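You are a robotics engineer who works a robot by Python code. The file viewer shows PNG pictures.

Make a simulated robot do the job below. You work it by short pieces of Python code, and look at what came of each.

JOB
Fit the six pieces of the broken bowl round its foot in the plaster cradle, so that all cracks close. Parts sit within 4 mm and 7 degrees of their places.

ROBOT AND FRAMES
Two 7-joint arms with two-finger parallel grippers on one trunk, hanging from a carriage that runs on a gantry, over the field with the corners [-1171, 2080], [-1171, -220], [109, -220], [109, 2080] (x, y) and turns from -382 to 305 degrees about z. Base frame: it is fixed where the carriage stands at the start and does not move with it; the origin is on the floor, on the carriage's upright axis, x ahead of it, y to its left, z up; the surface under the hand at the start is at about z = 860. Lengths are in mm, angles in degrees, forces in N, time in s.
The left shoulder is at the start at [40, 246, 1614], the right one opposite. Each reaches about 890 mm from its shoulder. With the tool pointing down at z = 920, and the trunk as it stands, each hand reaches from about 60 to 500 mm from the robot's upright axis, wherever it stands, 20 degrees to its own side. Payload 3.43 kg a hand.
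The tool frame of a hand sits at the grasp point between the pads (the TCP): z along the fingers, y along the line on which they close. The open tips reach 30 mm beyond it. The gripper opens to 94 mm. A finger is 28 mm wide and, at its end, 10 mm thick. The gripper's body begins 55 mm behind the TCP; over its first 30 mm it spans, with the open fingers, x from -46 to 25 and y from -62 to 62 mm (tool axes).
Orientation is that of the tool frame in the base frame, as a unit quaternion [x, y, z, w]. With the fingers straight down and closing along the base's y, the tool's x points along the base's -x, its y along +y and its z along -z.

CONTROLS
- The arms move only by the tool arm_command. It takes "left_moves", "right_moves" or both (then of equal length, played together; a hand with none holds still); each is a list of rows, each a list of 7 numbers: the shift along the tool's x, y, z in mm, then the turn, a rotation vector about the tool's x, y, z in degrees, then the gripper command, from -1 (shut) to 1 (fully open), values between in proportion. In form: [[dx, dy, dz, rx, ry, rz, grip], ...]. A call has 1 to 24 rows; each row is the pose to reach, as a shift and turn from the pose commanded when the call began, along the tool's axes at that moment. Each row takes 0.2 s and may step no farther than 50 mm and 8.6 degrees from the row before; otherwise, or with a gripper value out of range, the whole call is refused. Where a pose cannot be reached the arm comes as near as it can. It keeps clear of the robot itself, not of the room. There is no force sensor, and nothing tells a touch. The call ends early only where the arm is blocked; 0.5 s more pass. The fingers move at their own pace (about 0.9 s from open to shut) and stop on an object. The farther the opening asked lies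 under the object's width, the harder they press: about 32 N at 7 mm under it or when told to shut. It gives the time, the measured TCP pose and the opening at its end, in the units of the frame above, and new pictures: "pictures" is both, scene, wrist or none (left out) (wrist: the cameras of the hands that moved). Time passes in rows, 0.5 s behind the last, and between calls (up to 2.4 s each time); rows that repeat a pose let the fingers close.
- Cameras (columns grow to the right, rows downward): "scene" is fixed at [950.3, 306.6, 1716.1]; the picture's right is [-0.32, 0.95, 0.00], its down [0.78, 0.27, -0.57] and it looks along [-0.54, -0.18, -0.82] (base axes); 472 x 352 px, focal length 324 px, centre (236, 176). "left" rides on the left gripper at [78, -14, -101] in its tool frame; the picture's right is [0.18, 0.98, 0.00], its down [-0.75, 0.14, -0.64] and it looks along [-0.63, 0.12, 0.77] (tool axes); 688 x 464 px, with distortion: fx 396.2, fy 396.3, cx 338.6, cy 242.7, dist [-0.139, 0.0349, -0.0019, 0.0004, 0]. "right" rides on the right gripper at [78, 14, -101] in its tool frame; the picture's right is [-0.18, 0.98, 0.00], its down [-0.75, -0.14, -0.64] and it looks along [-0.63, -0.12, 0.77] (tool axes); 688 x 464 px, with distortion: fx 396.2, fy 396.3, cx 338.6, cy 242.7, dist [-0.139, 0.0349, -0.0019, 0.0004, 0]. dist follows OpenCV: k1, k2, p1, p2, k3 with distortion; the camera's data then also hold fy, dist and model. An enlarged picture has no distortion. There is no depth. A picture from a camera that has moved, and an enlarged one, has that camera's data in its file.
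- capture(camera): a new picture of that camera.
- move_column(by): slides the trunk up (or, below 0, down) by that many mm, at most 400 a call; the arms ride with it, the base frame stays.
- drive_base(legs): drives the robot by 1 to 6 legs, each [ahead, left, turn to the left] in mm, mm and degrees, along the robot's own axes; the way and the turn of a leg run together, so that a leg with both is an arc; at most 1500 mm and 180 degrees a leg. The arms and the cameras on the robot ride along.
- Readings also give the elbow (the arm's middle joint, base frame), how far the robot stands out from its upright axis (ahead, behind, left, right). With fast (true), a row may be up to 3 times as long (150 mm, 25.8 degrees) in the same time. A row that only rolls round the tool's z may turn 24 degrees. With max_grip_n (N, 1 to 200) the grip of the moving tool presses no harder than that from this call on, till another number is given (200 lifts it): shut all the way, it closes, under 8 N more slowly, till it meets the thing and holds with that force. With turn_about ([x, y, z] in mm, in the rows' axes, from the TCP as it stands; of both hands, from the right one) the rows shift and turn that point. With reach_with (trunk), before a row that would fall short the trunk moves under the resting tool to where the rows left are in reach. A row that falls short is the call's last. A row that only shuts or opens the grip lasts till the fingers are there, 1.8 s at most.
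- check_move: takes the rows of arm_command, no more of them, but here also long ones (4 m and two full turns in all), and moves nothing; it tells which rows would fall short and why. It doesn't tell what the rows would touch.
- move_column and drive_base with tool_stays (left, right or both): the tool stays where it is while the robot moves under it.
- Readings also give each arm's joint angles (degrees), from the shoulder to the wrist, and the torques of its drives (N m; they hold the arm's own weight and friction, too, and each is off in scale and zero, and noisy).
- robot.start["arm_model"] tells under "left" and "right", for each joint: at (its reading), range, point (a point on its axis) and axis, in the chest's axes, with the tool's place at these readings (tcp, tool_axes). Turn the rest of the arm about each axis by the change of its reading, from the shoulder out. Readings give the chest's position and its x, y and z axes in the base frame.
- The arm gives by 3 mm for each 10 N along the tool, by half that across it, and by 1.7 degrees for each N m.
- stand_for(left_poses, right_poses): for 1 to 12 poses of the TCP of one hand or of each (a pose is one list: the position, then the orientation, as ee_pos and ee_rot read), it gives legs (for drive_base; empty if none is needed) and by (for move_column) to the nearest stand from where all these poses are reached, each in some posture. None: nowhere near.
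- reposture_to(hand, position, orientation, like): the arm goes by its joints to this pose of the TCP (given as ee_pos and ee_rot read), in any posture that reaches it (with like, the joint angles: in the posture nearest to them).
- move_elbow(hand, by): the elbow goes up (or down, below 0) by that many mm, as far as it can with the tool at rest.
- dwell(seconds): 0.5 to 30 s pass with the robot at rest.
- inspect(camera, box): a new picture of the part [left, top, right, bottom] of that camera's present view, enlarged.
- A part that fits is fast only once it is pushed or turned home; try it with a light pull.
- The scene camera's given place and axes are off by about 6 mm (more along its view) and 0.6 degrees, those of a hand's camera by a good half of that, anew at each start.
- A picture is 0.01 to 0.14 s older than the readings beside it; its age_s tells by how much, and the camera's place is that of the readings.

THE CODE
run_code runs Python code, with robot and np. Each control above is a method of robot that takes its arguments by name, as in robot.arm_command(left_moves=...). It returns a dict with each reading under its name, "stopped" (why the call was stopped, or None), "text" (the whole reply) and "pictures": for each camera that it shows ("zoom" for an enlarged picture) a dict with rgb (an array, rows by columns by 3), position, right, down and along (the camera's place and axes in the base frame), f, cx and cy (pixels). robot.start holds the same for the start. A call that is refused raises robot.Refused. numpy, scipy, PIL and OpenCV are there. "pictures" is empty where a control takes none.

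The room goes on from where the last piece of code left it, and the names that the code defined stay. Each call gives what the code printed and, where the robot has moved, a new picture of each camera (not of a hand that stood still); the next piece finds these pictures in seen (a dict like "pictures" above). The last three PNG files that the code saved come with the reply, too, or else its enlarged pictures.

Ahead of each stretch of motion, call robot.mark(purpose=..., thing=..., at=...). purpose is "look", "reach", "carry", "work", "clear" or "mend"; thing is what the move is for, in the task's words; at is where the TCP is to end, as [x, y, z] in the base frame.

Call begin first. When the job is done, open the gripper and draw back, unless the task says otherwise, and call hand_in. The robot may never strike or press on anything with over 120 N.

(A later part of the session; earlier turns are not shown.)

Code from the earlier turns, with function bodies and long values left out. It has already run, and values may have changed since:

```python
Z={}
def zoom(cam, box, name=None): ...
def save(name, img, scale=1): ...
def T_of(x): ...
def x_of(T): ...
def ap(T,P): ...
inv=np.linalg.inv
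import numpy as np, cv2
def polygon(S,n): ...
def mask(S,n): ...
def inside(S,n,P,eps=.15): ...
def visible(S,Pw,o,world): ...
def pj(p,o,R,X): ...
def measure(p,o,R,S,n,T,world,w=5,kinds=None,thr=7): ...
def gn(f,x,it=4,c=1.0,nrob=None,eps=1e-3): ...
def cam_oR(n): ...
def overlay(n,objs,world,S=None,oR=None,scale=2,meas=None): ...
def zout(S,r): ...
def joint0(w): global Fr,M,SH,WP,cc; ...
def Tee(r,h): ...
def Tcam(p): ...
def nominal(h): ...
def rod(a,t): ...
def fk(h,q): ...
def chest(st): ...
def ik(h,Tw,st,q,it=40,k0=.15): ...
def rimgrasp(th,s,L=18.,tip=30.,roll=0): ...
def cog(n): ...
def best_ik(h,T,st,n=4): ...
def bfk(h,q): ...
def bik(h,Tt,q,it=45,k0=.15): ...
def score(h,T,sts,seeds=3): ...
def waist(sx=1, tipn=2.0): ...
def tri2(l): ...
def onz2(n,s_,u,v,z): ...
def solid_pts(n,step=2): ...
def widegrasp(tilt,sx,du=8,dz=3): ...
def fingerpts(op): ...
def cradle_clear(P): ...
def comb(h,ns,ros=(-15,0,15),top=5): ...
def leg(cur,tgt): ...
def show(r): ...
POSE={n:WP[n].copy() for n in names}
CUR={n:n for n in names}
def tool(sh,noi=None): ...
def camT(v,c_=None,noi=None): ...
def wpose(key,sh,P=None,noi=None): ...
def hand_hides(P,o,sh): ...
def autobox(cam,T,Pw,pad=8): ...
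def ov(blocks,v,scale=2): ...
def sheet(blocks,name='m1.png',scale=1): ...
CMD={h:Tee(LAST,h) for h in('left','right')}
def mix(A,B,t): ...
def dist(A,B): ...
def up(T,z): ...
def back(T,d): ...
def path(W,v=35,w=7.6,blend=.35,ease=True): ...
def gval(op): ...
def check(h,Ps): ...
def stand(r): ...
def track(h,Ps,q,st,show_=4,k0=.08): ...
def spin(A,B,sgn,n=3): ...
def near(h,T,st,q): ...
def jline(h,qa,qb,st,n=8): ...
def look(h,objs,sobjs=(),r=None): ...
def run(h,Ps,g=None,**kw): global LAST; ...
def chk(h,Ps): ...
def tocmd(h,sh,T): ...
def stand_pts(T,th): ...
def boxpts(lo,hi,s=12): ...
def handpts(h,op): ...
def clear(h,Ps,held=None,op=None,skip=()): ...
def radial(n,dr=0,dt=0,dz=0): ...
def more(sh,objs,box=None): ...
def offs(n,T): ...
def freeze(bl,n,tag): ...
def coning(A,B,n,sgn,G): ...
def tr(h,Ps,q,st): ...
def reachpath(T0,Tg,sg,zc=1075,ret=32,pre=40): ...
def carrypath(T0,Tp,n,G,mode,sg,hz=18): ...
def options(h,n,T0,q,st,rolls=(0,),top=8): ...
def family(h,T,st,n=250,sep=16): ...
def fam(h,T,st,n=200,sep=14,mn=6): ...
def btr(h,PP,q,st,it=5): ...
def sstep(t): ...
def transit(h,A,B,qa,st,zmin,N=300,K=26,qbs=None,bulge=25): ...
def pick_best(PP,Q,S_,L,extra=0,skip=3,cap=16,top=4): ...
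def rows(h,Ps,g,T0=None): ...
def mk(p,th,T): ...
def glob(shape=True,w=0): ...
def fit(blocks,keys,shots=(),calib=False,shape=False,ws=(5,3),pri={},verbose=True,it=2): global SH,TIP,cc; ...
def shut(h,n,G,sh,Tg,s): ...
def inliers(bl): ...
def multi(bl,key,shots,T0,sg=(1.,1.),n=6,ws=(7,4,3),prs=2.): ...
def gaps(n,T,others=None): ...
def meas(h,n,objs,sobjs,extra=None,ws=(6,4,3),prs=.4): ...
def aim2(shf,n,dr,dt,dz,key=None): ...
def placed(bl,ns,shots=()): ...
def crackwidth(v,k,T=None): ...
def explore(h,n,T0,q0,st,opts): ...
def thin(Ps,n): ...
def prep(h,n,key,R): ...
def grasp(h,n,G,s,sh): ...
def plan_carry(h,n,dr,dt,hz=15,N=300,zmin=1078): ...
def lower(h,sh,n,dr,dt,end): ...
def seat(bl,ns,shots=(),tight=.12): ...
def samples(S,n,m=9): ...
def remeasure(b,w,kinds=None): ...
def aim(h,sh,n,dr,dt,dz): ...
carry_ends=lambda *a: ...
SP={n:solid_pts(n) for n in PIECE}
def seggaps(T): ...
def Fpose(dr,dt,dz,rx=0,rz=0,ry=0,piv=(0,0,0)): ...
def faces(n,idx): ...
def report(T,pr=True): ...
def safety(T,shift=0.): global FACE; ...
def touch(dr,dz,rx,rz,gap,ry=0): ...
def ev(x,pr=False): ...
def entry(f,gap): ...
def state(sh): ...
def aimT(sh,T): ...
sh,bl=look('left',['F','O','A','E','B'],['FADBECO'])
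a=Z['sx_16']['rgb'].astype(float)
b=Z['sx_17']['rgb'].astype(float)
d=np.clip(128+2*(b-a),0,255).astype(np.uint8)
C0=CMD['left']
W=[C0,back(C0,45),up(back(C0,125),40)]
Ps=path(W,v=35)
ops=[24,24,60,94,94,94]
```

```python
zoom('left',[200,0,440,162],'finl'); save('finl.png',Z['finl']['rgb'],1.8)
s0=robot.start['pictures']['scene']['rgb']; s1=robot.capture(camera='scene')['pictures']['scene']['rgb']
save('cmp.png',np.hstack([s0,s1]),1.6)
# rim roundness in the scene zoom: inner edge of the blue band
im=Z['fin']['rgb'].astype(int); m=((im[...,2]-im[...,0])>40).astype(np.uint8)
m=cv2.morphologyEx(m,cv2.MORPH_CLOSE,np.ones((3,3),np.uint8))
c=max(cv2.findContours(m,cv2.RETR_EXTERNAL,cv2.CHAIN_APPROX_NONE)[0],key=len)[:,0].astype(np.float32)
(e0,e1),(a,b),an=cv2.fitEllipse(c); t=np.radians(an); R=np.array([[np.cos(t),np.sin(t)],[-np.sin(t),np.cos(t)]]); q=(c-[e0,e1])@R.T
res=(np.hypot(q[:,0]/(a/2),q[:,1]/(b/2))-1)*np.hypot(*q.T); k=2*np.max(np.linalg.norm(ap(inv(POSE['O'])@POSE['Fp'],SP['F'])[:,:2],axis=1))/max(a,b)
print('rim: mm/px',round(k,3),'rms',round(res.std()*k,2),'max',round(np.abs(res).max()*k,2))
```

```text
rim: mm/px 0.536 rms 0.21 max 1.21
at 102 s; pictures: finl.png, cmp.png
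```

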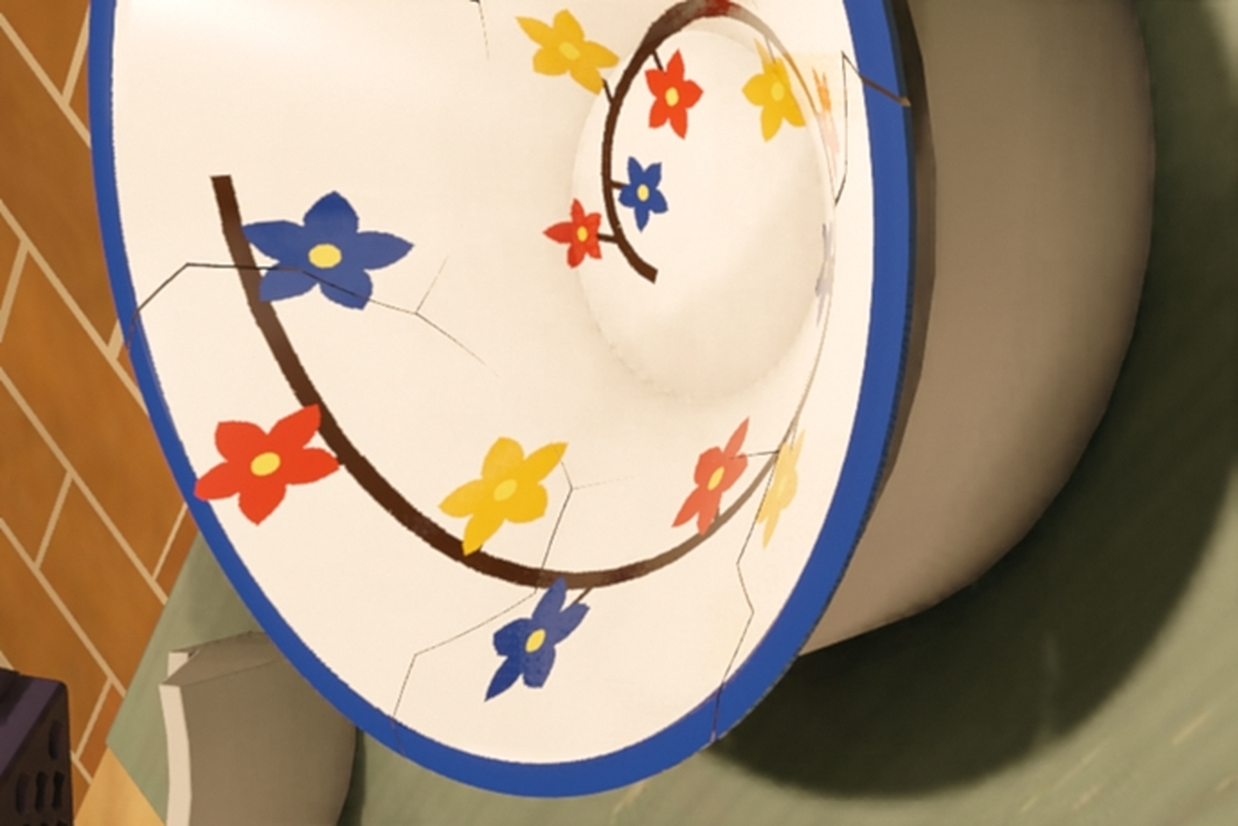

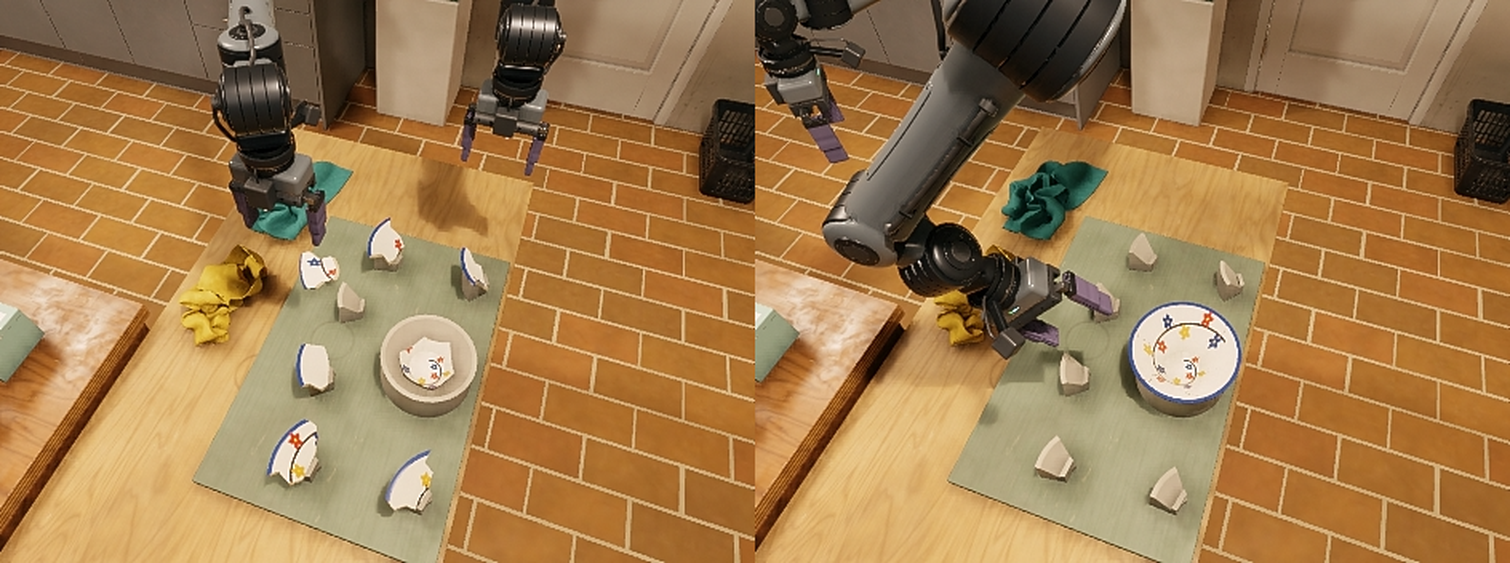

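Request:
hand_in()

```text
Handed in.
```

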